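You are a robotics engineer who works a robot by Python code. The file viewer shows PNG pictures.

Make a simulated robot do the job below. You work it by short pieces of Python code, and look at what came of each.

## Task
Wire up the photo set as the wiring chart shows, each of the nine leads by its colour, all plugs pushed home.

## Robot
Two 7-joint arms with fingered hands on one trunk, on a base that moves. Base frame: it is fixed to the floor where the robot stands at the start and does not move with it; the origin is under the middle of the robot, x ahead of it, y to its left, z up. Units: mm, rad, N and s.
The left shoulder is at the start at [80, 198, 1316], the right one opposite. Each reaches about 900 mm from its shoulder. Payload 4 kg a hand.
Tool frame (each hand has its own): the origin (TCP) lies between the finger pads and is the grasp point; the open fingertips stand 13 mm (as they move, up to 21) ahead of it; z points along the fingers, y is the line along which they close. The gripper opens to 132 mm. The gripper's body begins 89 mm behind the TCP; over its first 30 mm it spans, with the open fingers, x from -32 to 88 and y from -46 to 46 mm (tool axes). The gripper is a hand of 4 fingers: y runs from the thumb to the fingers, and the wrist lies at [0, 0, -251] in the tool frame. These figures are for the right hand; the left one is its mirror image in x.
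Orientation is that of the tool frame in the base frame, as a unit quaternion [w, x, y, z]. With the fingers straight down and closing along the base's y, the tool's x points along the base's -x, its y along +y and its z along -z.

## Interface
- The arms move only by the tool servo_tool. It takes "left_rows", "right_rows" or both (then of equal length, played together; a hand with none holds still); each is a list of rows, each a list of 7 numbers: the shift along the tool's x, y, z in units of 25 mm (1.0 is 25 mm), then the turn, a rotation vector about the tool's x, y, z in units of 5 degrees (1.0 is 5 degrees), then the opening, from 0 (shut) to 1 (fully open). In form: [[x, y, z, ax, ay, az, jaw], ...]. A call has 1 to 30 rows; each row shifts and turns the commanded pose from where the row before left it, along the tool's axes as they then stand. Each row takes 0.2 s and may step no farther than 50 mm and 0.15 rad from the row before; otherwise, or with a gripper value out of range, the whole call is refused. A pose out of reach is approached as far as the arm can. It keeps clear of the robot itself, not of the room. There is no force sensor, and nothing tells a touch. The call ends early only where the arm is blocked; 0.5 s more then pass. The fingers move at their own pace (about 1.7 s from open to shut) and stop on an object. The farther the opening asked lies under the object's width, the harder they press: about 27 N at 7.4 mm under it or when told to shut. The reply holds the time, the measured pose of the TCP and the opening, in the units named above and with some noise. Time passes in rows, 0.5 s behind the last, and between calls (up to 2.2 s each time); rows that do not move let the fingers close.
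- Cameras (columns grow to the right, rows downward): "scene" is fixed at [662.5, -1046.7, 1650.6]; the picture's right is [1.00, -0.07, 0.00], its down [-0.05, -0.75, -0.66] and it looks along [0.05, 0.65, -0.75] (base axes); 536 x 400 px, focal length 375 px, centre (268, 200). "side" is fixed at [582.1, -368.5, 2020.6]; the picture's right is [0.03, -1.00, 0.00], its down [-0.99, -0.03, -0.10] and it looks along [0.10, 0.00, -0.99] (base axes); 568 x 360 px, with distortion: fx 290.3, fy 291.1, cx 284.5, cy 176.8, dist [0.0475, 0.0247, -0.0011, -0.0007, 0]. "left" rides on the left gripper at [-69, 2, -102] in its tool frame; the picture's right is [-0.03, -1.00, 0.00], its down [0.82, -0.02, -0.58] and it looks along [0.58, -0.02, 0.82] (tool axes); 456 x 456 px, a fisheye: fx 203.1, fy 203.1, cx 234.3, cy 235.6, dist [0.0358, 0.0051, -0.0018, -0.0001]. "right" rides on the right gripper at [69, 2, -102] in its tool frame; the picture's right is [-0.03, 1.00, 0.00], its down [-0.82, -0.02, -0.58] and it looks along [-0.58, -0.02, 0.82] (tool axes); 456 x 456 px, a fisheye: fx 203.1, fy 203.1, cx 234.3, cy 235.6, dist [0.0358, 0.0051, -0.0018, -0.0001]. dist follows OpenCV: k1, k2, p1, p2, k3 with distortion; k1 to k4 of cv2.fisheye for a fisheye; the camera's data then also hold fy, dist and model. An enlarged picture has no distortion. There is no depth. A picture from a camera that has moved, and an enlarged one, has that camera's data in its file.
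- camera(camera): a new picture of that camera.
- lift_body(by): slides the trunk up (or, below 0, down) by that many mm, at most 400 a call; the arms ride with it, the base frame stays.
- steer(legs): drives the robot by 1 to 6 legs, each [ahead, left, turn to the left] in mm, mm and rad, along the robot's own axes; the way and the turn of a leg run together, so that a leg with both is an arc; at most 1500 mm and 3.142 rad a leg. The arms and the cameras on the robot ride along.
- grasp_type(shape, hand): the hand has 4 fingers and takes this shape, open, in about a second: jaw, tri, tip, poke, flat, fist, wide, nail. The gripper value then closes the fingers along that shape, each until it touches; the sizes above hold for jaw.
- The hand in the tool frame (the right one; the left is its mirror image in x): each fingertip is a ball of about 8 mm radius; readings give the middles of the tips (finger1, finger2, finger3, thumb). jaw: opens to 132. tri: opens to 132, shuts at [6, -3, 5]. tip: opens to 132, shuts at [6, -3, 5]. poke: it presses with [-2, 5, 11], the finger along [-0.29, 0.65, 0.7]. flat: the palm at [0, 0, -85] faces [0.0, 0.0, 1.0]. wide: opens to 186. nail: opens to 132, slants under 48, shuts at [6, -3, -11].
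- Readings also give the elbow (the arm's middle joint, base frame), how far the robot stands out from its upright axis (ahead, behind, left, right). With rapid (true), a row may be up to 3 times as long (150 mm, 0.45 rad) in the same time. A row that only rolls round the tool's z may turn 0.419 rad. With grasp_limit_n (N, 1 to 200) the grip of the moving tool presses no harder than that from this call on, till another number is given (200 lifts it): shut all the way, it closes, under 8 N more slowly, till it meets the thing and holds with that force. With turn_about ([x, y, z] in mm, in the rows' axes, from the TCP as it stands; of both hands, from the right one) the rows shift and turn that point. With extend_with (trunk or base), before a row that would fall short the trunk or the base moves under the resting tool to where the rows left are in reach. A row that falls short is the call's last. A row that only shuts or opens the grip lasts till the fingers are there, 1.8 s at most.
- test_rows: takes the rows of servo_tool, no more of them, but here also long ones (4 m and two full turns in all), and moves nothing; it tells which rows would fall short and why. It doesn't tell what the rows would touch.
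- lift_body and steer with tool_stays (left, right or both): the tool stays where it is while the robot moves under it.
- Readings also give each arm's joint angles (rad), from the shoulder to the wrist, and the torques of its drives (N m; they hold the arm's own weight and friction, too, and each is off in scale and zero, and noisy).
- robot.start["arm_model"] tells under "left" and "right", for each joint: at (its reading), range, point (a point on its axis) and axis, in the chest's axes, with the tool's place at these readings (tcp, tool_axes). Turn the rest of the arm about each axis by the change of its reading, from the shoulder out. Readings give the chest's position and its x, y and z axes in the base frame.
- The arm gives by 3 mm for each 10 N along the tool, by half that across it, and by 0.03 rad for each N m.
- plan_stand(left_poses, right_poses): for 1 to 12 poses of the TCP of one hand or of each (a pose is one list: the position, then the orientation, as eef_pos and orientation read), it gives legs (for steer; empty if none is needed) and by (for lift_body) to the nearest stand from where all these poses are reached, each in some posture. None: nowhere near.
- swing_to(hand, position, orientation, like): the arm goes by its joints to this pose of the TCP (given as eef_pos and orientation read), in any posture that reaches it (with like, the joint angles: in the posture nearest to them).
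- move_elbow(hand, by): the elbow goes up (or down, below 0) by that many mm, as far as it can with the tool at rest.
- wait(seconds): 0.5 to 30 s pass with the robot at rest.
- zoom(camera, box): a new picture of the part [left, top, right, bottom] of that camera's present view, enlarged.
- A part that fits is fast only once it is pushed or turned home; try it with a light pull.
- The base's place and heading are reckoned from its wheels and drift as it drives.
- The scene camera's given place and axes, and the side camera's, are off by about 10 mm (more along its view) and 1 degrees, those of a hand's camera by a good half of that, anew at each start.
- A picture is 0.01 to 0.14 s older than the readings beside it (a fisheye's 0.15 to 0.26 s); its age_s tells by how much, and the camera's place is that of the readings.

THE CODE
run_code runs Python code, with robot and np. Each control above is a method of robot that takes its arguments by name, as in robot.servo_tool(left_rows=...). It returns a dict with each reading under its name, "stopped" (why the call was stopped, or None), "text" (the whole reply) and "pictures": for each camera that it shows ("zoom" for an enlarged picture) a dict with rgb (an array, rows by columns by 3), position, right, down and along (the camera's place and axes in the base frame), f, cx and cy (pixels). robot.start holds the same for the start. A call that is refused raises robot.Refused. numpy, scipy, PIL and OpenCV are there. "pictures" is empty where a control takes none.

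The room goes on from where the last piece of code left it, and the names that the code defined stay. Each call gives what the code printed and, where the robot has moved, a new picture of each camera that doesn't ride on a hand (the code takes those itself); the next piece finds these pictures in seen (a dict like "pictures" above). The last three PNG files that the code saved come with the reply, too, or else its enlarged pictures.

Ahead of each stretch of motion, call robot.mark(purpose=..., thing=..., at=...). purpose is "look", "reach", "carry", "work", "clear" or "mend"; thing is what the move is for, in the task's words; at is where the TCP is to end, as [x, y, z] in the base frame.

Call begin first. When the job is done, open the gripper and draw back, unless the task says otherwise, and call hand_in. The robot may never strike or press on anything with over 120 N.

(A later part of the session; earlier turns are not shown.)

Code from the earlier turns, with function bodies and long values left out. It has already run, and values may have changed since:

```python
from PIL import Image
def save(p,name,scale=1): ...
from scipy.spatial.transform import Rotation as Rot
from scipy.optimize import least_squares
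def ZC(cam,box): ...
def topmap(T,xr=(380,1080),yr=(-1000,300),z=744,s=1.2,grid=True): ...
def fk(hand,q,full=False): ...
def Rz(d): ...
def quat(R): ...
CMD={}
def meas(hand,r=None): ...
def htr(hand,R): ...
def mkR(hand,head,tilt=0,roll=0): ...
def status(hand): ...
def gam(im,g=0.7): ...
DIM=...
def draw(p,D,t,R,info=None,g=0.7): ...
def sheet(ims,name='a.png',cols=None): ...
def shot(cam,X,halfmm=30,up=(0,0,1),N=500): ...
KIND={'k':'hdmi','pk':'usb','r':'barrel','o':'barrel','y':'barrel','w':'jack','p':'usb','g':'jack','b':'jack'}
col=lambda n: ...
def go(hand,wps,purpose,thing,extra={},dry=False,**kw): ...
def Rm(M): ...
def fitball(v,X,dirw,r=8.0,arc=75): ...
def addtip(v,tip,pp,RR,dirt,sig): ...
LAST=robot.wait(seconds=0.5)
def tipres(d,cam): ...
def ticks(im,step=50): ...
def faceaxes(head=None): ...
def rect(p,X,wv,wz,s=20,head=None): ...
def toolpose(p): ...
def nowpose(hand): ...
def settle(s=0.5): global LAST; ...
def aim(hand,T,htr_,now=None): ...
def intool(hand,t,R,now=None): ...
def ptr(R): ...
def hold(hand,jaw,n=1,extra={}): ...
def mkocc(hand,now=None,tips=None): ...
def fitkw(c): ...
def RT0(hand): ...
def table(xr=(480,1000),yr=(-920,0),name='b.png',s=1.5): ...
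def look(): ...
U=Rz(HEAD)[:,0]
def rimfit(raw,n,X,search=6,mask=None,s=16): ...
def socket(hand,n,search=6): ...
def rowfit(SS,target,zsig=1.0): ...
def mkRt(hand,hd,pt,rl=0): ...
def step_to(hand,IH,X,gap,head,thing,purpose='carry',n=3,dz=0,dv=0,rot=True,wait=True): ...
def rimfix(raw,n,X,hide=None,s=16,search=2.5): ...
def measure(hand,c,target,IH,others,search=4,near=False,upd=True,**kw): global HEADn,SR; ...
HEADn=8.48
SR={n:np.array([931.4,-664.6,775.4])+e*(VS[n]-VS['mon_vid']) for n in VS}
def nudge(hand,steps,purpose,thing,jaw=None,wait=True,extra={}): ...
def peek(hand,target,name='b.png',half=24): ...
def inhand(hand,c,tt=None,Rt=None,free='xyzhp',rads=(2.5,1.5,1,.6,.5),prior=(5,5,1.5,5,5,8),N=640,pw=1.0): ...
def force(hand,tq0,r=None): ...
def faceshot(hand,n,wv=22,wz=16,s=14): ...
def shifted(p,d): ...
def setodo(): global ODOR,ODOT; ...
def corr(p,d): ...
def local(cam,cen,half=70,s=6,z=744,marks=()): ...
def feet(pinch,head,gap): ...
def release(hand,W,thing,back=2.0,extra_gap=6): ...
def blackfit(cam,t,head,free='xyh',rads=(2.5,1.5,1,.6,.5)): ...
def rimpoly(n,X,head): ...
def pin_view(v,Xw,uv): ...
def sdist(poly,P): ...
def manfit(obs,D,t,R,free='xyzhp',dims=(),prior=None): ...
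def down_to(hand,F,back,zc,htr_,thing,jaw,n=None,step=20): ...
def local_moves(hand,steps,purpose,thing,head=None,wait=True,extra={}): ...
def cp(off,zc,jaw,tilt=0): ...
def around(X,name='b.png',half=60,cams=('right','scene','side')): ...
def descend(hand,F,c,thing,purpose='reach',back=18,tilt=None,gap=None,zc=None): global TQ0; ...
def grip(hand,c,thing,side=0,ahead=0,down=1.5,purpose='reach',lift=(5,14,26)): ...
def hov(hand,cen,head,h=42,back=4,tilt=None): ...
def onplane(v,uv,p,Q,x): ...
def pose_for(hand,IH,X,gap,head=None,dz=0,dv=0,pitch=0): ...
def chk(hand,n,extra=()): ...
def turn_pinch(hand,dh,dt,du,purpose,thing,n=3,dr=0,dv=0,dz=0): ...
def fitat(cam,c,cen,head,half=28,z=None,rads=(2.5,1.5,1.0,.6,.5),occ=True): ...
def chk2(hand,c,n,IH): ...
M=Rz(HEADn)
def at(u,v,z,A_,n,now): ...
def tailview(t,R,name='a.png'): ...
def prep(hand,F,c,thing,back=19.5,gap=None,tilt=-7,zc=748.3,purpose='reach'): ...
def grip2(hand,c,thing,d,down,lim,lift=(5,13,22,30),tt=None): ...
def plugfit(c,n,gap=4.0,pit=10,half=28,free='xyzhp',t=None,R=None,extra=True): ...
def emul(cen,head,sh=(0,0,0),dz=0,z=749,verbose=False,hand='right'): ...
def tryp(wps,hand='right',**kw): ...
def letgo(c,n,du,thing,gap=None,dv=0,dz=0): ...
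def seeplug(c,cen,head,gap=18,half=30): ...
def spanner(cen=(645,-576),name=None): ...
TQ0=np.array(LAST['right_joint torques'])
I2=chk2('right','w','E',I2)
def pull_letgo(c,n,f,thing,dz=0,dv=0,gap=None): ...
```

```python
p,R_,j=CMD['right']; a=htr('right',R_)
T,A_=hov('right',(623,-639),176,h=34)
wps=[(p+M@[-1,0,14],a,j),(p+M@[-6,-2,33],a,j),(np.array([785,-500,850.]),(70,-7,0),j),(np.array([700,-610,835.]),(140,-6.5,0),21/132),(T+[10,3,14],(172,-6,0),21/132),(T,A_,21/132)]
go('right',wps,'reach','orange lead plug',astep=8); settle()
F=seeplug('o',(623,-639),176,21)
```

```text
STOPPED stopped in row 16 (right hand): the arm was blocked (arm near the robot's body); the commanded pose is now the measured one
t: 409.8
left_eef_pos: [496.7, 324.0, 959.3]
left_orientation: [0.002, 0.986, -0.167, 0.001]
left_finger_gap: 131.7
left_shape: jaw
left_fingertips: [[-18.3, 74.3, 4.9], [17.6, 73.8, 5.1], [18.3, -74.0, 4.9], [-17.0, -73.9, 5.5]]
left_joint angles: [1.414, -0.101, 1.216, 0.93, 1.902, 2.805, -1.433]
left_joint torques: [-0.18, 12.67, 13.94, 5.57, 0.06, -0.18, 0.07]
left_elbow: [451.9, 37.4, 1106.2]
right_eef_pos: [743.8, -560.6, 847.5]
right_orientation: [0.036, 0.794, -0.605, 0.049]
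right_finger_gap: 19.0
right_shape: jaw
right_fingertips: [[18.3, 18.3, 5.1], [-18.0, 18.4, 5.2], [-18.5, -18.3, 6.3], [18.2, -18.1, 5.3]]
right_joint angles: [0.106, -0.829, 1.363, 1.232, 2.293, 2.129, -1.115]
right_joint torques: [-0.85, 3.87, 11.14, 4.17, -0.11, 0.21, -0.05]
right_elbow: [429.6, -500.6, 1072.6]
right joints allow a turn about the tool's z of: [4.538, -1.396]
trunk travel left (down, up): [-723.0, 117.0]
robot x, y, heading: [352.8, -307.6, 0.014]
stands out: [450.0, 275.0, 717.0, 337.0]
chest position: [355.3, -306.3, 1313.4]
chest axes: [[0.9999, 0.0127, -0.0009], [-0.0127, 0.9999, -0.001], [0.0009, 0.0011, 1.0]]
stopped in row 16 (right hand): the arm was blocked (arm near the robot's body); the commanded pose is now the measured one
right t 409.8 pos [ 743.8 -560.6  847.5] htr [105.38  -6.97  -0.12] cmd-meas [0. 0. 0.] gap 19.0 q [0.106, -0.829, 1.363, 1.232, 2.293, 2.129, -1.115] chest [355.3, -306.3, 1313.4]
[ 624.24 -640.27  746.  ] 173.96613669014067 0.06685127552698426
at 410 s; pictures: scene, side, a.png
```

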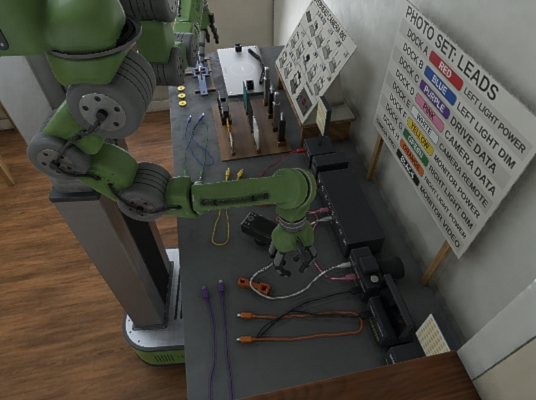

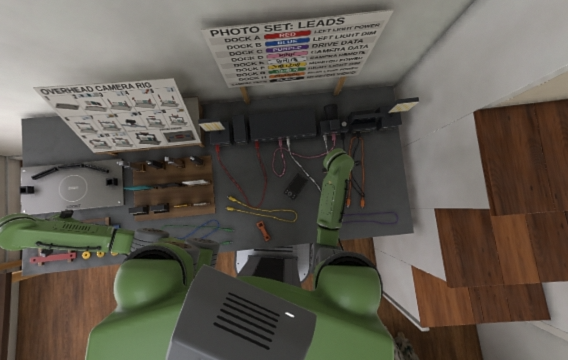

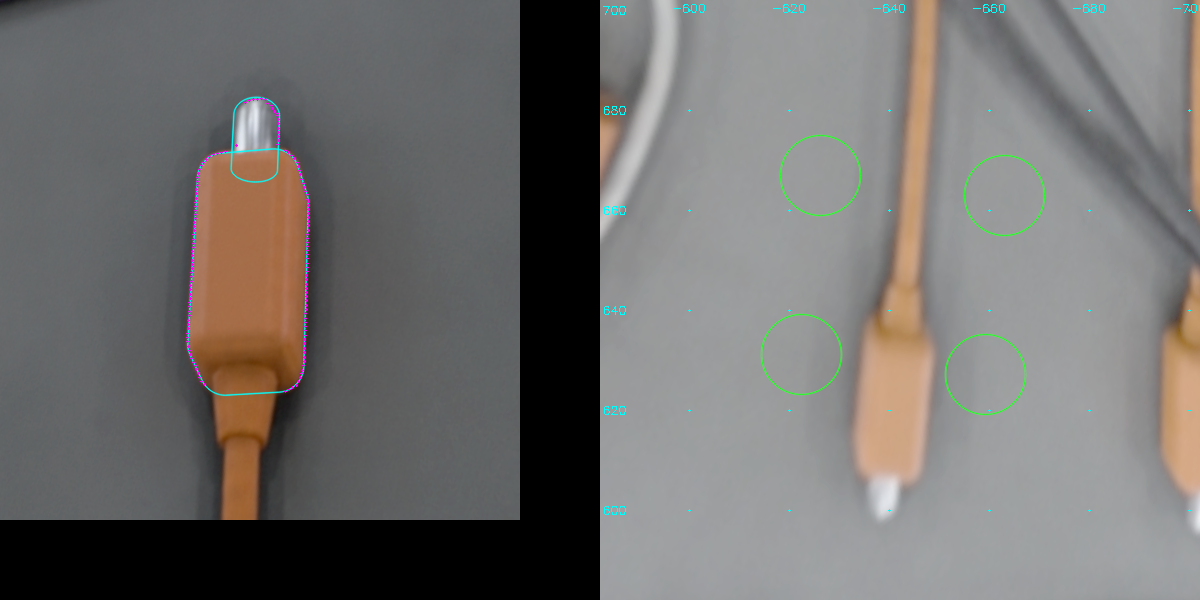

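```python
def manifold(hand,p,R,j3s):
    C=np.array(LAST['chest position'],float); Rb=np.array(LAST['chest axes']).T; q=np.array(LAST[hand+'_joint angles'],float); pc,Rc_=Rb.T@(p-C),Rb.T@R
    for j3 in j3s:
        def f(x):
            qq=np.r_[x[:2],j3,x[2:]]; t,Q=fk(hand,qq)[:2]; return np.r_[t-pc,200*Rot.from_matrix(Q.T@Rc_).as_rotvec()]
        s=least_squares(f,np.r_[q[:2],q[3:]]); q=np.r_[s.x[:2],j3,s.x[2:]]; P=fk(hand,q,True)[2]
        print(q.round(2),'err %.1f'%np.linalg.norm(s.fun),'j3pt',(C+Rb@P[2]).round(),'elbow',(C+Rb@P[3]).round())
manifold('right',*CMD['right'][:2],[1.36,1.1,0.8,0.5,0.2])
```

```text
[ 0.12 -0.82  1.36  1.22  2.3   2.12 -1.12] err 0.0 j3pt [ 313. -488. 1199.] elbow [ 430. -500. 1074.]
[ 0.12 -0.67  1.1   1.43  2.2   2.28 -1.23] err 0.0 j3pt [ 332. -490. 1183.] elbow [ 434. -501. 1045.]
[ 0.12 -0.5   0.8   1.65  2.08  2.45 -1.36] err 0.0 j3pt [ 356. -492. 1167.] elbow [ 440. -501. 1017.]
[ 0.12 -0.33  0.5   1.85  1.96  2.6  -1.48] err 0.0 j3pt [ 382. -495. 1155.] elbow [ 446. -502.  996.]
[ 0.12 -0.16  0.2   2.03  1.85  2.73 -1.6 ] err 0.0 j3pt [ 409. -498. 1148.] elbow [ 452. -503.  982.]
at 410 s; pictures: none, as the robot has not moved
```

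```python
robot.mark(purpose='reach',thing='orange lead plug',at=[float(x) for x in T])
LAST=robot.move_elbow(hand='right',by=-72); print(LAST['stopped'],LAST['right_joint angles'],LAST['right_elbow'])
CMD['right'][:2]=meas('right')
T,A_=hov('right',F['cen'],174,h=30)
wps=[(np.array([700,-610,828.]),(140,-6.5,0),21/132),(T+[10,3,14],(170,-6,0),21/132),(T,A_,21/132)]
print(tryp(wps+[(T+[0,0,-30],(174,-7,0),0.15)],step=40,astep=8))
go('right',wps,'reach','orange lead plug',astep=8); settle()
F=seeplug('o',F['cen'],174,21)
```

```text
None [0.106, -0.82, 1.353, 1.248, 2.281, 2.152, -1.129] [431.8, -500.8, 1070.6]
ok n11
STOPPED stopped in row 2 (right hand): the arm was blocked (arm near the robot's body); the commanded pose is now the measured one
t: 412.8
left_eef_pos: [496.7, 324.0, 959.2]
left_orientation: [0.002, 0.986, -0.167, 0.001]
left_finger_gap: 131.7
left_shape: jaw
left_fingertips: [[-18.3, 74.3, 4.9], [17.6, 73.8, 5.1], [18.3, -74.0, 4.9], [-17.0, -73.9, 5.5]]
left_joint angles: [1.414, -0.103, 1.23, 0.918, 1.895, 2.812, -1.438]
left_joint torques: [0.18, 12.56, 13.74, 5.24, 0.09, -0.15, 0.12]
left_elbow: [453.5, 40.8, 1102.4]
right_eef_pos: [743.1, -561.5, 846.5]
right_orientation: [0.037, 0.798, -0.6, 0.05]
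right_finger_gap: 21.0
right_shape: jaw
right_fingertips: [[17.6, 19.3, 5.3], [-18.0, 18.4, 5.2], [-17.8, -19.7, 5.4], [18.2, -18.1, 5.3]]
right_joint angles: [0.112, -0.826, 1.351, 1.251, 2.281, 2.147, -1.145]
right_joint torques: [-0.33, 4.19, 11.6, 3.66, -0.22, 0.25, -0.02]
right_elbow: [429.2, -503.6, 1070.6]
right joints allow a turn about the tool's z of: [4.538, -0.524]
trunk travel left (down, up): [-720.0, 120.0]
robot x, y, heading: [352.8, -307.6, 0.014]
stands out: [450.0, 275.0, 717.0, 338.0]
chest position: [356.0, -306.0, 1310.7]
chest axes: [[0.9999, 0.0127, -0.0009], [-0.0127, 0.9999, -0.0011], [0.0009, 0.0011, 1.0]]
stopped in row 2 (right hand): the arm was blocked (arm near the robot's body); the commanded pose is now the measured one
right t 412.8 pos [ 743.1 -561.5  846.5] htr [106.12  -7.13  -0.05] cmd-meas [0. 0. 0.] gap 21.0 q [0.112, -0.826, 1.351, 1.251, 2.281, 2.147, -1.145] chest [356.0, -306.0, 1310.7]
[ 623.72 -641.01  746.  ] 173.91205918699757 0.0666150133333313
at 413 s; pictures: scene, side, a.png
```

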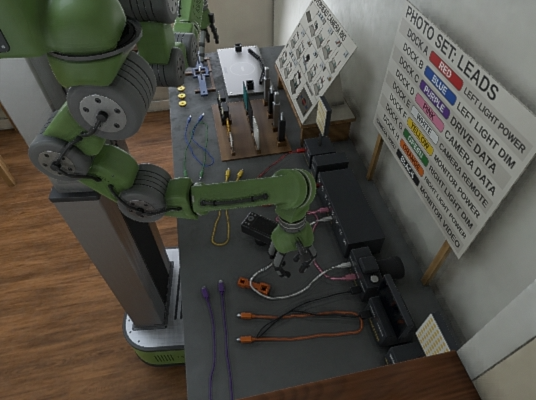

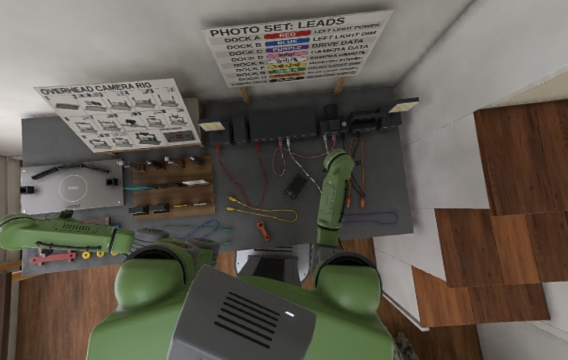

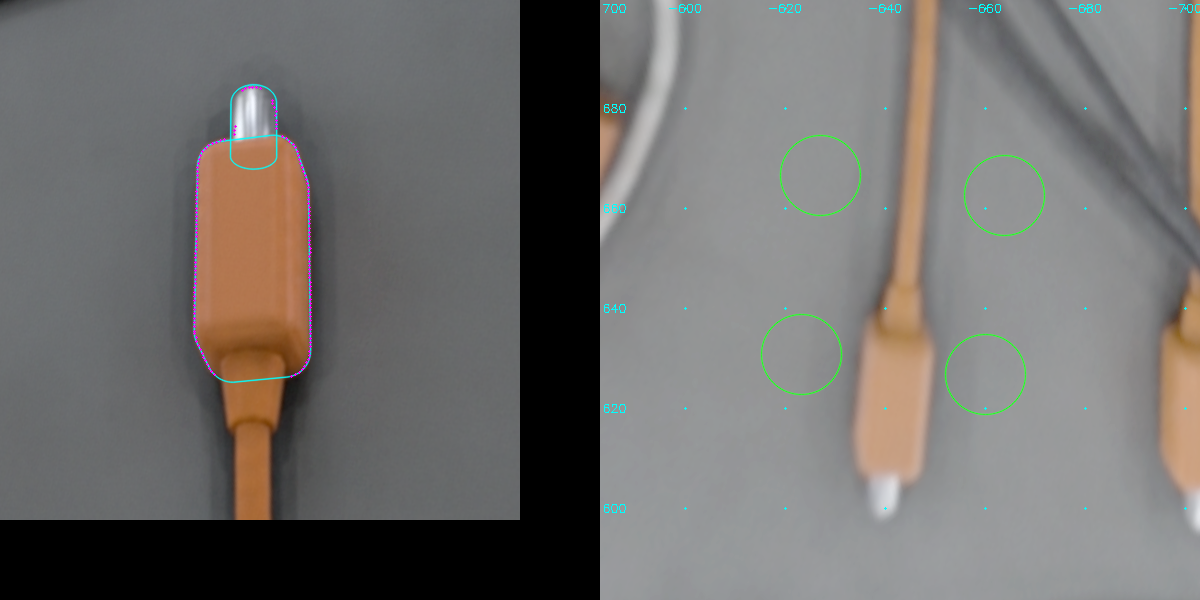

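```python
def posture(hand,p,R,j3,q0=None):
    C=np.array(LAST['chest position'],float); Rb=np.array(LAST['chest axes']).T; q=np.array(q0 if q0 is not None else LAST[hand+'_joint angles'],float); pc,Rc_=Rb.T@(p-C),Rb.T@R
    def f(x):
        qq=np.r_[x[:2],j3,x[2:]]; t,Q=fk(hand,qq)[:2]; return np.r_[t-pc,200*Rot.from_matrix(Q.T@Rc_).as_rotvec()]
    s=least_squares(f,np.r_[q[:2],q[3:]]); q=np.r_[s.x[:2],j3,s.x[2:]]; P=fk(hand,q,True)[2]
    print(q.round(2),'err %.1f'%np.linalg.norm(s.fun),'j3pt',(C+Rb@P[2]).round(),'elbow',(C+Rb@P[3]).round()); return q
T1=T+[22,4,50]; R1=mkR('right',166,-6,0)
for j3 in (0.6,0.3,0.0,-0.2): q=posture('right',T1,R1,j3,[0.6,-0.4,0.3,2,2,2.4,-1.8])
for j3 in (0.3,0.0): posture('right',T+[0,0,-30],mkR('right',174,-7,0),j3,[0.6,-0.4,0.3,2,2,2.4,-1.8])
print(quat(R1),LAST['right_orientation'])
```

```text
[ 0.58 -0.58  0.6   1.93  2.3   2.36 -2.77] err 0.0 j3pt [ 359. -451. 1171.] elbow [ 392. -472. 1004.]
[ 0.58 -0.4   0.3   2.11  2.22  2.47 -2.85] err 0.0 j3pt [ 381. -465. 1157.] elbow [ 397. -475.  986.]
[ 0.58 -0.24  0.    2.28  2.16  2.54 -2.9 ] err 0.0 j3pt [ 403. -479. 1148.] elbow [ 400. -477.  976.]
[ 0.58 -0.13 -0.2   2.38  2.15  2.56 -2.91] err 0.0 j3pt [ 418. -488. 1145.] elbow [ 400. -478.  974.]
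[ 0.67 -0.51  0.3   1.93  2.55  1.98 -2.77] err 0.0 j3pt [ 372. -450. 1164.] elbow [ 373. -451.  993.]
[ 0.67 -0.35  0.    2.1   2.53  2.03 -2.8 ] err 0.0 j3pt [ 391. -465. 1153.] elbow [ 373. -451.  983.]
[np.float64(0.006378148623808096), np.float64(0.9911859016360162), np.float64(-0.12170232570552784), np.float64(0.05194585196140253)] [0.037, 0.798, -0.6, 0.05]
at 413 s; pictures: none, as the robot has not moved
```

```python
q=posture('right',T1,R1,0.2,[0.6,-0.4,0.3,2,2,2.4,-1.8])
robot.mark(purpose='reach',thing='orange lead plug',at=[float(x) for x in T1])
try:
    LAST=robot.swing_to(hand='right',position=[float(x) for x in T1],orientation=[float(x) for x in quat(R1)],like=[float(x) for x in q]); print(LAST['stopped'])
    settle(); CMD['right'][:2]=T1,R1; status('right'); print(LAST['right_elbow'])
except robot.Refused as e: print(e)
print(tryp([(T,(174,-6,0),0.16),(T+[0,0,-30],(174,-7,0),0.16)],step=20,astep=5))
```

```text
[ 0.58 -0.35  0.2   2.17  2.19  2.5  -2.87] err 0.0 j3pt [ 388. -469. 1153.] elbow [ 398. -476.  982.]
stopped (right hand): the arm was blocked (arm near the robot's body); the commanded pose is now the measured one
right t 415.2 pos [ 735.3 -568.2  824.5] htr [131.5   -8.46   2.86] cmd-meas [-67.8  -70.3   10.35] gap 20.7 q [0.117, -0.871, 1.309, 1.279, 2.339, 2.012, -1.508] chest [355.2, -304.3, 1308.0]
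[413.5, -501.7, 1060.8]
ok n6
at 415 s; pictures: scene, side
```

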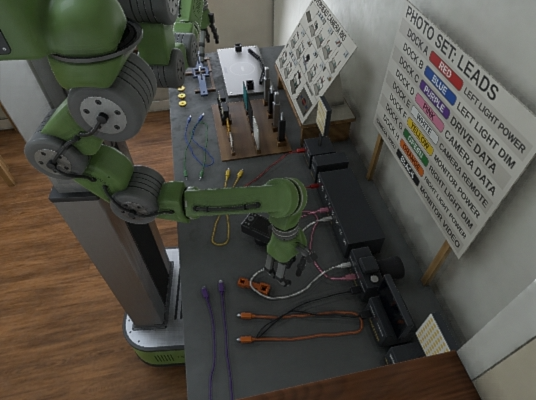

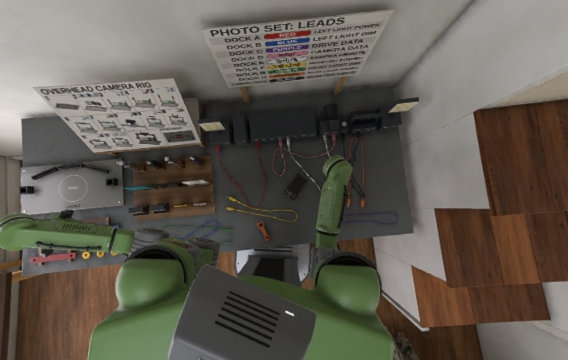

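```python
CMD['right'][:2]=meas('right'); j=CMD['right'][2]
ok=go('right',[(np.array([790,-535,845.]),(131,-7,0),j)],'mend','orange lead plug',step=25); settle(); print(LAST['right_elbow'])
T0=np.array([785,-545,850.]); R0=mkR('right',135,-7,0)
q=posture('right',T0,R0,0.25)
if ok:
    robot.mark(purpose='mend',thing='orange lead plug',at=[float(x) for x in T0])
    try:
        LAST=robot.swing_to(hand='right',position=[float(x) for x in T0],orientation=[float(x) for x in quat(R0)],like=[float(x) for x in q]); print(LAST['stopped'])
        st=LAST['stopped']; settle(); CMD['right'][:2]=meas('right') if st else (T0,R0); status('right'); print(LAST['right_elbow'])
    except robot.Refused as e: print(e)
```

```text
right t 416.7 pos [ 790.6 -533.9  845.2] htr [130.98  -7.03  -0.06] cmd-meas [-0.6 -1.1 -0.2] gap 20.7 q [0.042, -0.682, 1.337, 1.112, 2.353, 2.073, -1.461] chest [357.1, -304.7, 1311.1]
[462.9, -503.1, 1069.6]
[ 0.09 -0.11  0.25  1.93  1.98  2.61 -1.97] err 0.0 j3pt [ 420. -497. 1145.] elbow [ 479. -502.  984.]
None
right t 419.6 pos [ 785.8 -543.9  850. ] htr [134.9   -7.18   0.25] cmd-meas [-0.8 -1.1  0. ] gap 20.7 q [0.073, -0.714, 1.367, 1.126, 2.351, 2.079, -1.564] chest [357.0, -304.8, 1311.1]
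[457.1, -503.2, 1074.0]
at 420 s; pictures: scene, side
```

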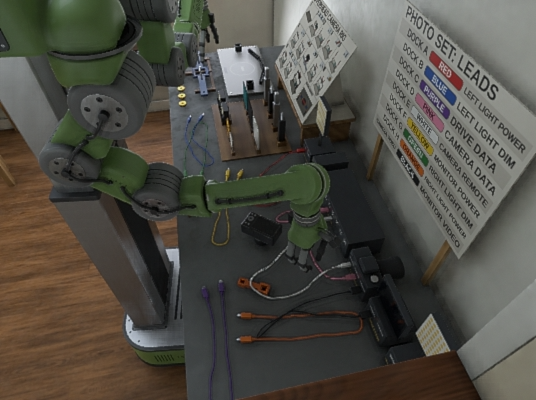

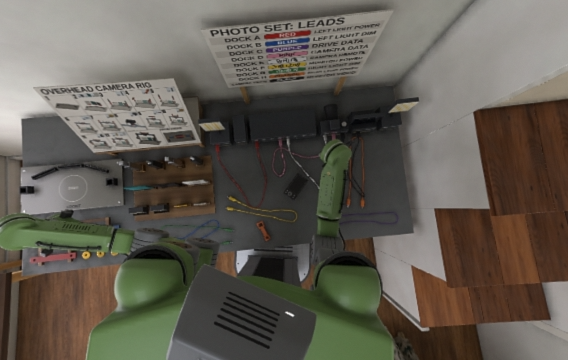

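```python
T_=[]
for x0 in (40,115,195,265,330,400):
    for y0 in (100,145,190,235): T_.append(ZC('side',[x0,y0,x0+85,y0+54]))
Image.fromarray(topmap(T_,(370,1010),(-950,320),744,1.25)).save('b.png')
save(robot.camera(camera='scene')['pictures']['scene'],'a.png',2)
```

```text
at 420 s; pictures: b.png, a.png
```

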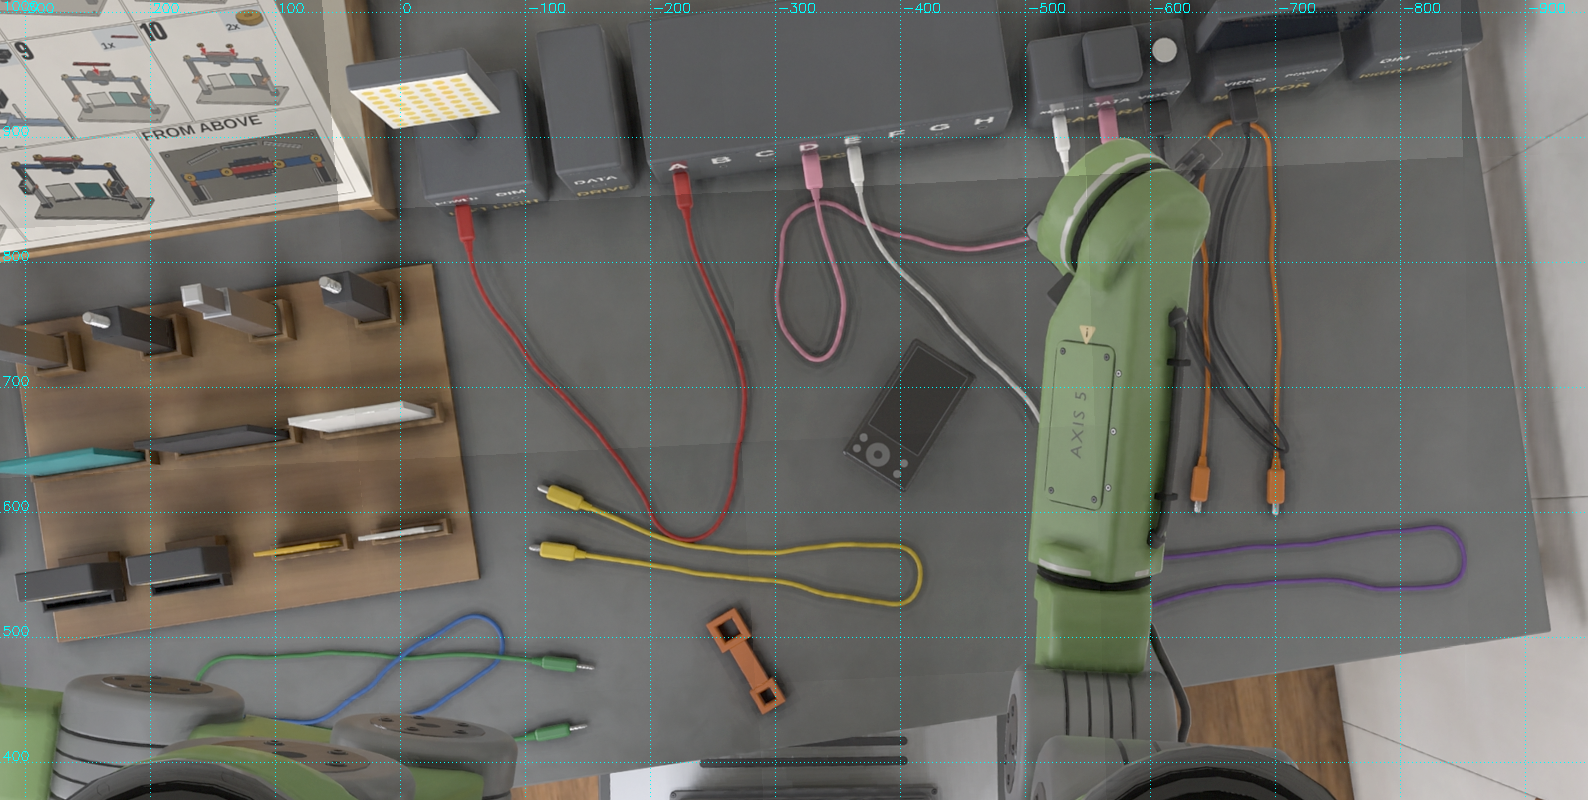

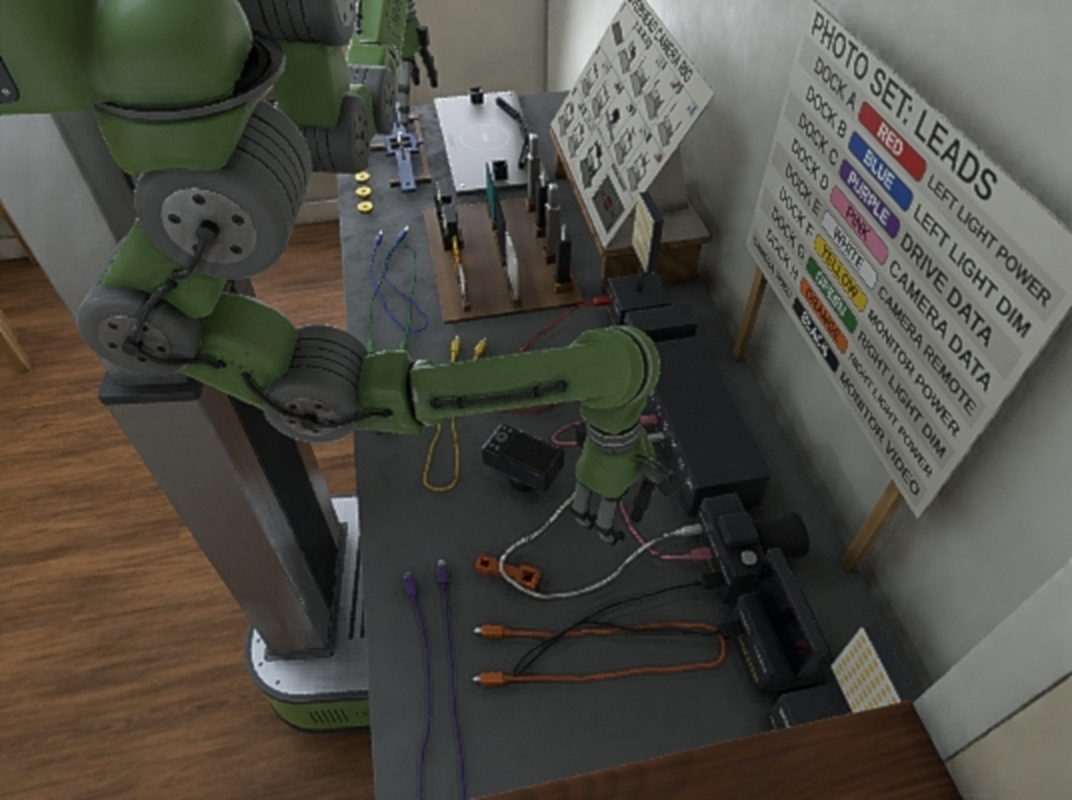

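```python
p,R=meas('right')
manifold('right',p,R,[1.37,1.1,0.8,0.5,0.3,0.1,-0.1,-0.3])
print(emul((612,-131),70)); print(emul((569,-124),85))
```

```text
[ 0.08 -0.71  1.37  1.11  2.36  2.07 -1.56] err 0.0 j3pt [ 328. -491. 1185.] elbow [ 459. -501. 1074.]
[ 0.08 -0.57  1.1   1.34  2.27  2.22 -1.66] err 0.0 j3pt [ 347. -493. 1170.] elbow [ 463. -501. 1044.]
[ 0.08 -0.41  0.8   1.57  2.16  2.38 -1.78] err 0.0 j3pt [ 371. -494. 1158.] elbow [ 469. -501. 1016.]
[ 0.08 -0.24  0.5   1.77  2.05  2.52 -1.89] err 0.0 j3pt [ 398. -496. 1149.] elbow [ 476. -502.  996.]
[ 0.08 -0.13  0.3   1.9   1.99  2.6  -1.95] err 0.0 j3pt [ 416. -497. 1145.] elbow [ 479. -502.  986.]
[ 0.08 -0.02  0.1   2.01  1.94  2.66 -2.  ] err 0.0 j3pt [ 433. -499. 1144.] elbow [ 482. -502.  979.]
[ 0.08  0.08 -0.1   2.12  1.91  2.69 -2.03] err 0.0 j3pt [ 451. -500. 1145.] elbow [ 484. -503.  976.]
[ 0.08  0.18 -0.3   2.22  1.91  2.69 -2.03] err 0.0 j3pt [ 468. -501. 1147.] elbow [ 484. -503.  976.]
ok | r 411 az 64 n 11
ok | r 401 az 70 n 11
at 420 s; pictures: scene, side
```

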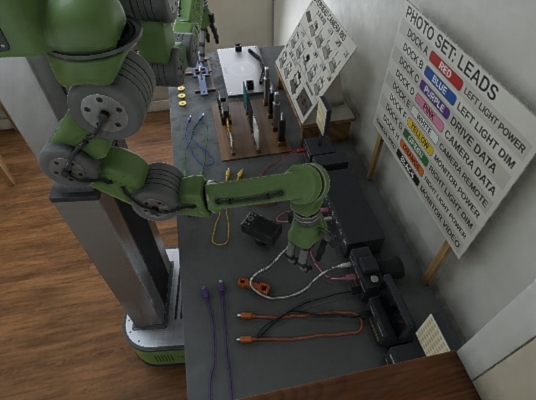

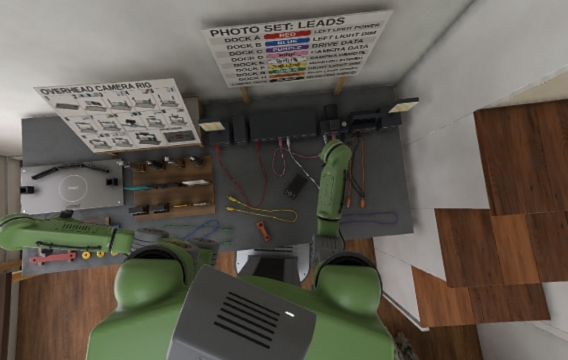

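```python
robot.mark(purpose='mend',thing='arm posture for the orange lead',at=[float(x) for x in p])
r=robot.move_elbow(hand='right',by=-85); LAST=r; print(r['text'])
```

```text
t: 421.0
left_eef_pos: [496.7, 324.0, 959.2]
left_orientation: [0.002, 0.986, -0.167, 0.001]
left_finger_gap: 131.7
left_shape: jaw
left_fingertips: [[-18.3, 74.3, 4.9], [17.6, 73.8, 5.1], [18.3, -74.0, 4.9], [-17.0, -73.9, 5.5]]
left_joint angles: [1.414, -0.103, 1.223, 0.923, 1.899, 2.81, -1.436]
left_joint torques: [-0.05, 12.65, 14.01, 5.37, 0.08, -0.16, 0.1]
left_elbow: [453.4, 42.6, 1103.3]
right_eef_pos: [785.8, -543.9, 850.0]
right_orientation: [0.026, 0.922, -0.383, 0.057]
right_finger_gap: 20.7
right_shape: jaw
right_fingertips: [[17.6, 19.3, 5.3], [-18.0, 18.4, 5.2], [-17.8, -19.7, 5.4], [18.2, -18.1, 5.3]]
right_joint angles: [0.073, -0.714, 1.367, 1.124, 2.351, 2.079, -1.564]
right_joint torques: [-0.59, 5.41, 11.09, 4.05, -0.16, 0.23, -0.03]
right_elbow: [457.1, -503.2, 1074.0]
trunk travel left (down, up): [-721.0, 119.0]
robot x, y, heading: [352.8, -307.6, 0.014]
stands out: [489.0, 275.0, 717.0, 307.0]
chest position: [357.1, -304.8, 1311.1]
chest axes: [[0.9999, 0.0127, -0.0008], [-0.0127, 0.9999, -0.0011], [0.0008, 0.0011, 1.0]]
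at 421 s; pictures: scene, side
```

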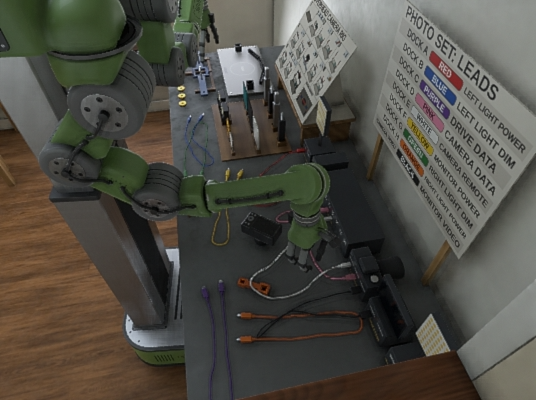

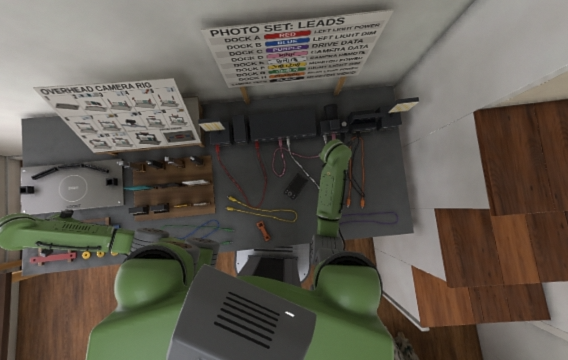

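```python
CMD['right'][:2]=meas('right')
T,A_=hov('right',(612,-131),70,h=42,tilt=-7)
wps=[((745,-380,880),(112,-7,0),20/132),((650,-215,850),(80,-7,0),20/132),(T,A_,20/132)]
print(tryp(wps))
ok=go('right',wps,'reach','yellow lead, first plug',extra=dict(grasp_limit_n=200)); settle()
F=seeplug('y',(612,-131),70,gap=20)
```

```text
ok n10
right t 424.2 pos [ 600.9 -153.3  798. ] htr [70.18 -6.9  -0.05] cmd-meas [ 3.83  2.33 -0.84] gap 20.8 q [-1.127, -0.099, 0.702, 1.161, 2.218, 2.403, 0.571] chest [355.0, -305.4, 1311.4]
[ 613.27 -134.4   746.  ] 67.79718570524449 0.07644424700190752
at 425 s; pictures: scene, side, a.png
```

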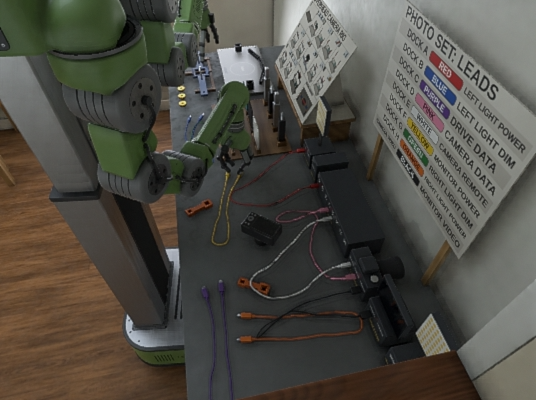

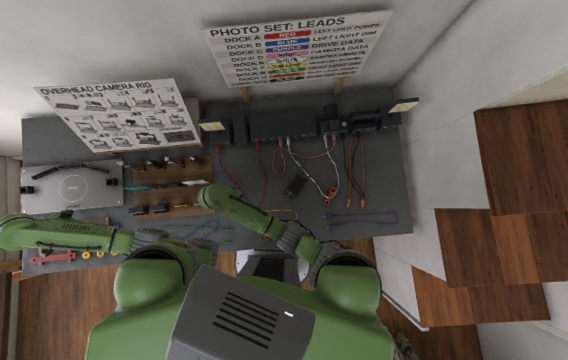

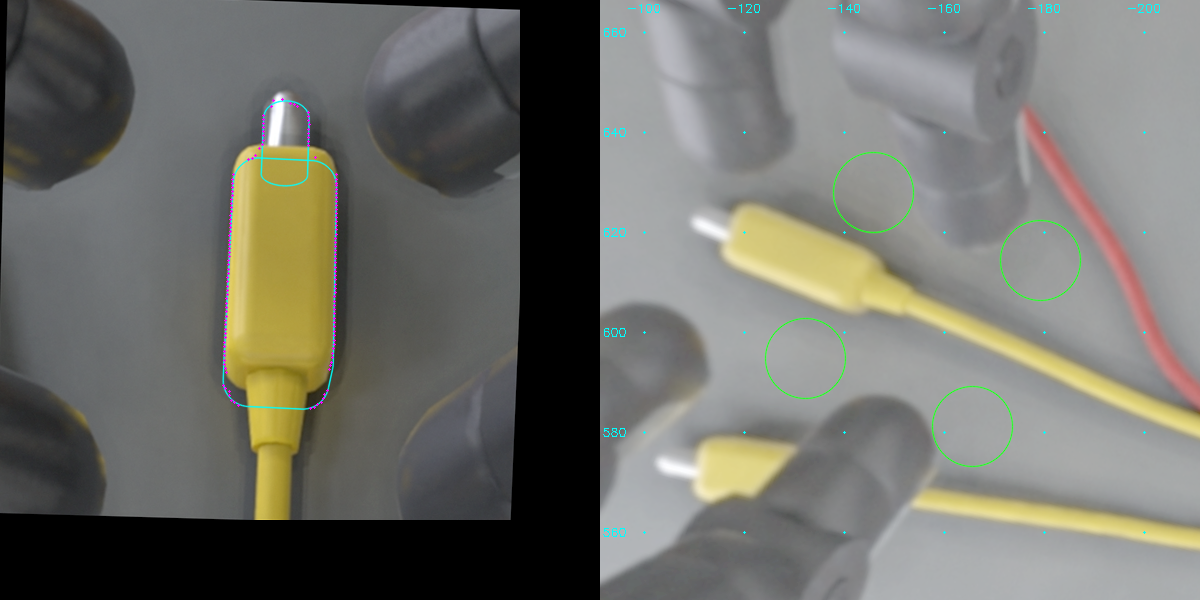

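```python
F=fitat('right','y',F['cen']+F['R'][:,0]*2.2,F['head'],rads=(1.2,.8,.6,.5)); print(F['cen'],F['head'],F['inf']['rms'])
im0=draw(F['v'],F['D'],F['t'],F['R'],F['inf'],0.7); sheet([im0],'b.png')
F2,d=prep('right',F,'y','yellow lead, first plug',gap=20,back=20)
```

```text
[ 613.98 -132.8   746.  ] 67.80329316003858 0.05780228783913774
right t 426.2 pos [ 605.2 -152.6  758.2] htr [68.11 -6.77  0.01] cmd-meas [ 3.12 -0.06 -4.44] gap 20.6 q [-1.112, -0.031, 0.552, 1.138, 2.344, 2.222, 0.716] chest [354.7, -304.5, 1310.9]
force [ 0.43  1.38 -3.83]
to go (ahead,left,up) [-1.88  0.   -3.66] head -0.1770864000926764 [[17.6, 19.3, 5.3], [-18.0, 18.4, 5.2], [-18.3, -17.9, 5.7], [18.2, -18.1, 5.3]]
at 427 s; pictures: scene, side, b.png, a.png
```

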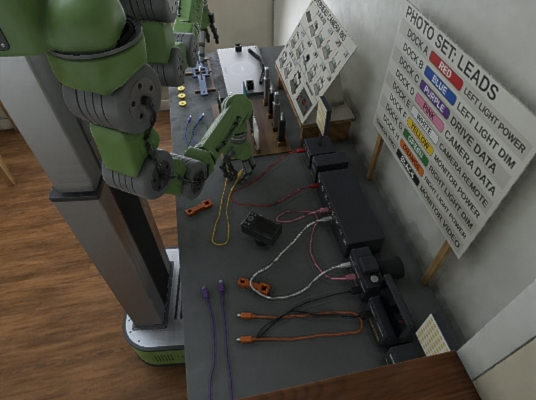

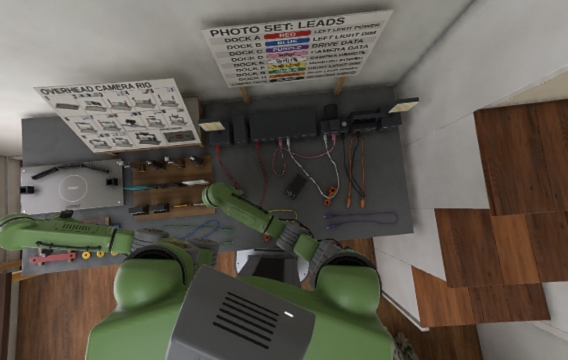

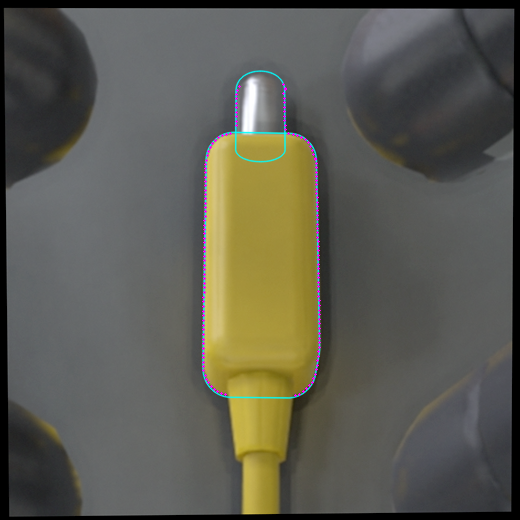

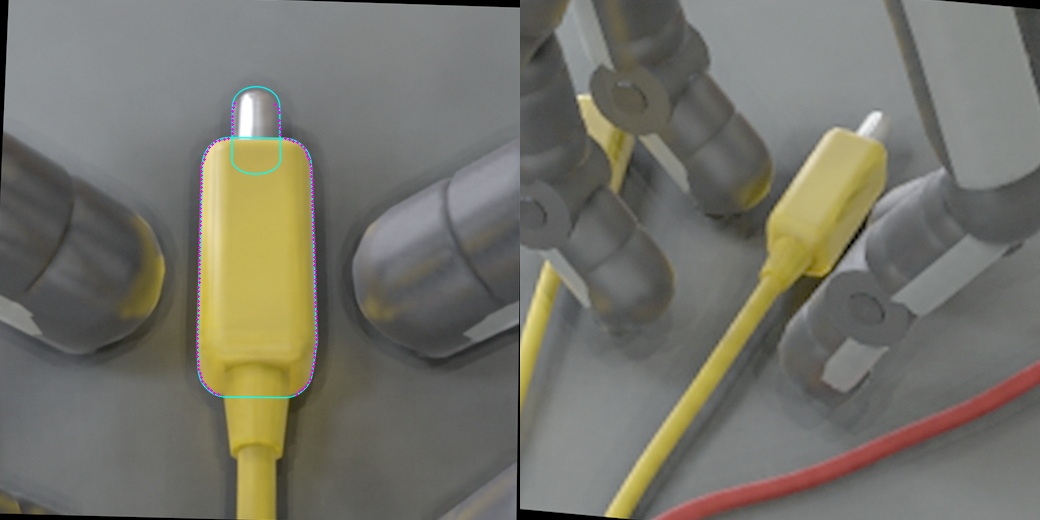

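```python
IH=grip2('right','y','yellow lead, first plug',d,1.0,200)
```

```text
right t 427.6 pos [ 605.2 -152.8  758. ] htr [68.11 -6.52 -0.02] cmd-meas [ 2.41 -1.6  -5.24] gap 20.7 q [-1.112, -0.038, 0.553, 1.147, 2.347, 2.217, 0.719] chest [354.9, -304.0, 1310.9]
force [-1.38 -0.98 -4.51]
right t 429.1 pos [ 606.1 -155.1  756.8] htr [68.12 -6.65  0.2 ] cmd-meas [ 1.51  0.7  -4.04] gap 1.7 q [-1.112, -0.038, 0.552, 1.145, 2.347, 2.217, 0.719] chest [354.9, -304.2, 1310.8]
force [ 0.24  0.15 -2.49] [[17.3, 5.4, 4.9], [-17.9, 11.2, 3.2], [-18.3, -10.4, 3.9], [18.5, -3.6, 4.1]]
right t 430.8 pos [ 607.2 -155.2  783.4] htr [68.12 -7.12  0.11] cmd-meas [ 0.41  0.8  -0.64] gap 1.3 q [-1.108, -0.073, 0.641, 1.162, 2.264, 2.346, 0.63] chest [355.0, -304.1, 1310.9]
[[17.3, 5.4, 4.9], [-17.9, 11.2, 3.2], [-18.3, -10.4, 3.9], [18.1, -2.7, 3.6]]
in hand [-37.55   0.35   6.32] hpr [-0.62  3.75  0.05] sd [0.43 0.05 0.49 0.23 0.96] rms 0.067 91
at 431 s; pictures: scene, side, a.png
```

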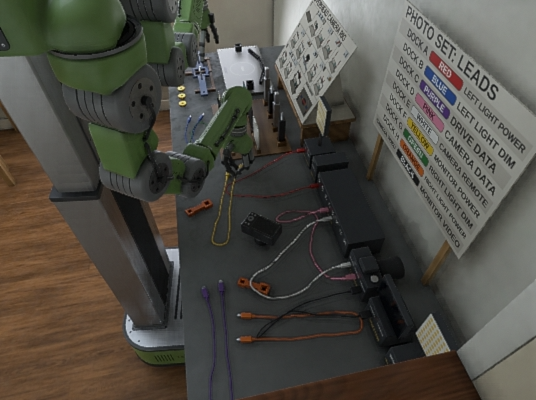

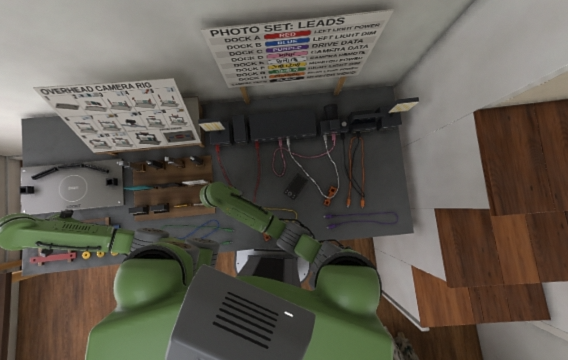

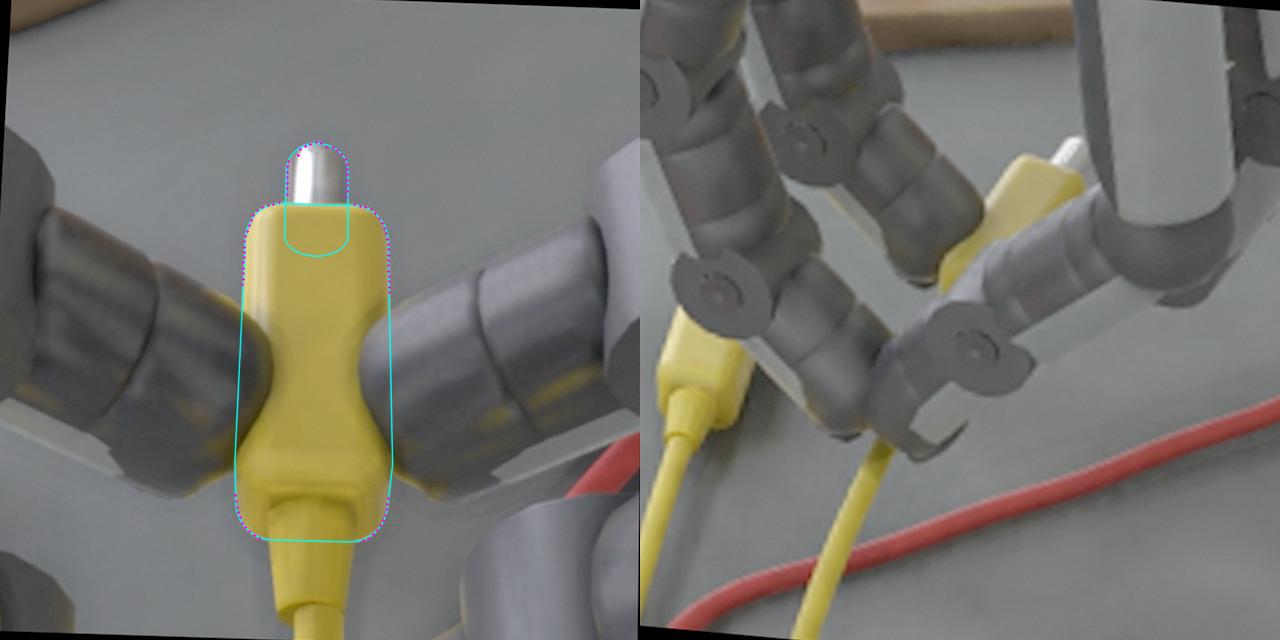

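```python
ROLL=0
T,A_=pose_for('right',IH,SR['F'],17); print(T,A_)
wps=[((660,-150,850),(55,-7,0),0),((770,-190,905),(25,-6,0),0),((812,-320,865),(10,-5,0),0),(T+[-4,4,30],A_,0),(T,A_,0)]
ok=go('right',wps,'carry','yellow lead, plug to dock F',step=35); settle()
I=measure('right','y','F',IH,['G','H','C','B'],rads=(1.2,.7,.5,.4),prior=(5,5,1,5,2,4),pw=0.01)
```

```text
[ 828.22 -405.41  783.78] [ 9.03 -3.75 -0.01]
right t 434.4 pos [ 826.1 -407.9  785. ] htr [ 9.31 -4.01  0.21] cmd-meas [ 2.12  2.49 -1.22] gap 1.3 q [-0.22, -0.026, 0.539, 1.232, 2.323, 2.281, 0.815] chest [356.7, -305.2, 1315.5]
in hand [-37.5   0.3   6. ] hpr [-0.63  4.1   0.05] sd [0.45 0.08 0.44 0.3  1.6 ] rms 0.036 92
[('F', 0.92, [7.69, 7.71]), ('G', 0.93, [5.82, 5.81])]
row [ 892.   -396.67  774.55] head 8.5 roll 0.01 sd [0.55 0.08 0.5  0.41 0.2 ] res [0.1, 0.2]
socket-tip (u,v,z) [20.51 -0.15 -1.73] plug hpr [0.15 0.22 0.13] hand [ 9.29 -3.89  0.12]
at 435 s; pictures: scene, side, a.png
```

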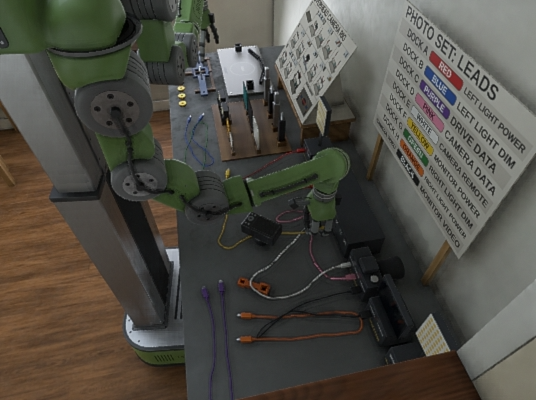

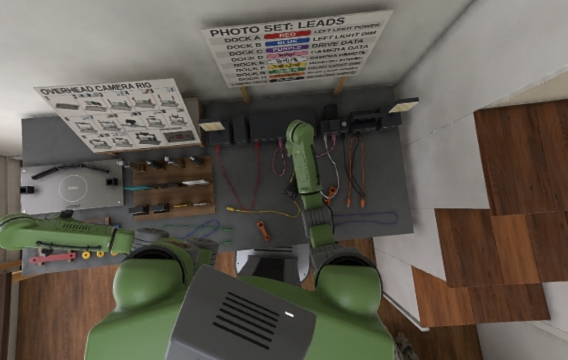

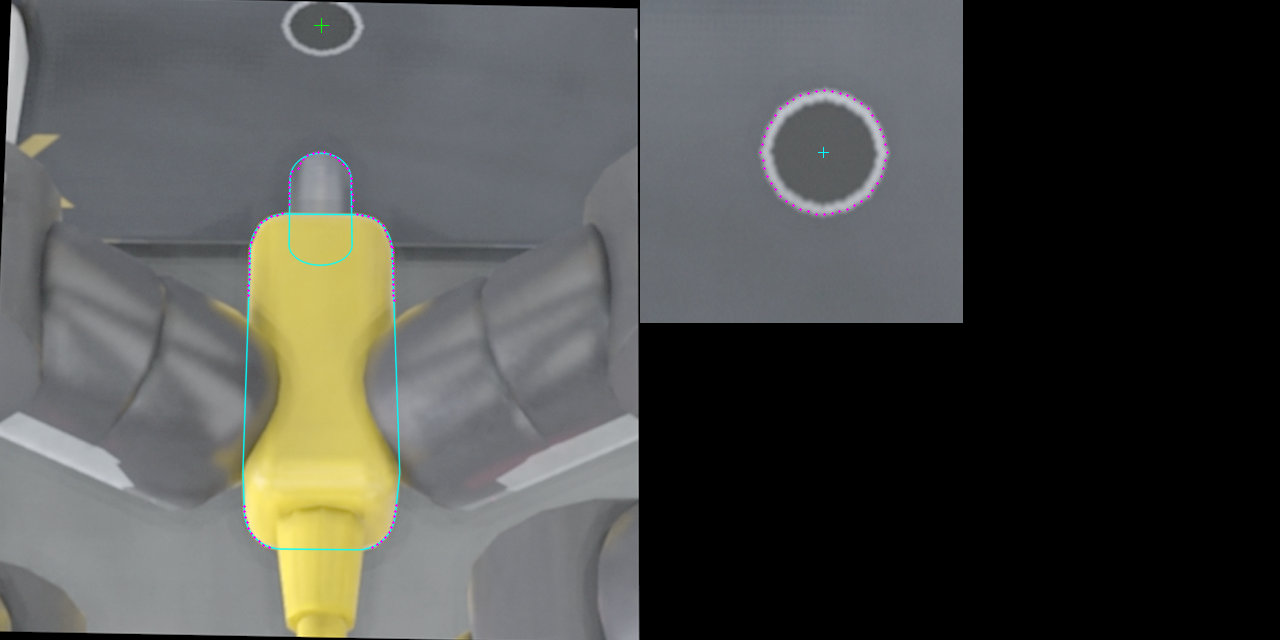

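```python
step_to('right',I,SR['F'],3,HEADn,'yellow lead, plug to dock F')
I=measure('right','y','F',I,['G'],near=True,rads=(1.2,.7,.5,.4),prior=(5,5,1,5,2,4),pw=0.01)
```

```text
moved by [17.35  2.59 -1.56] to htr [ 8.87 -3.96 -0.14]
in hand [-37.44   0.28   5.97] hpr [-0.62  4.11  0.05] sd [0.46 0.08 0.44 0.31 1.6 ] rms 0.037 91
[('F', 1, [7.77, 7.85])]
row [ 889.79 -396.92  774.99] head 8.45 roll 0.0 sd [0.94 0.13 1.   1.   0.2 ] res [0.0]
socket-tip (u,v,z) [ 1.17 -1.09  1.52] plug hpr [0.27 0.21 0.16] hand [ 9.36 -3.9   0.15]
at 436 s; pictures: scene, side, a.png
```

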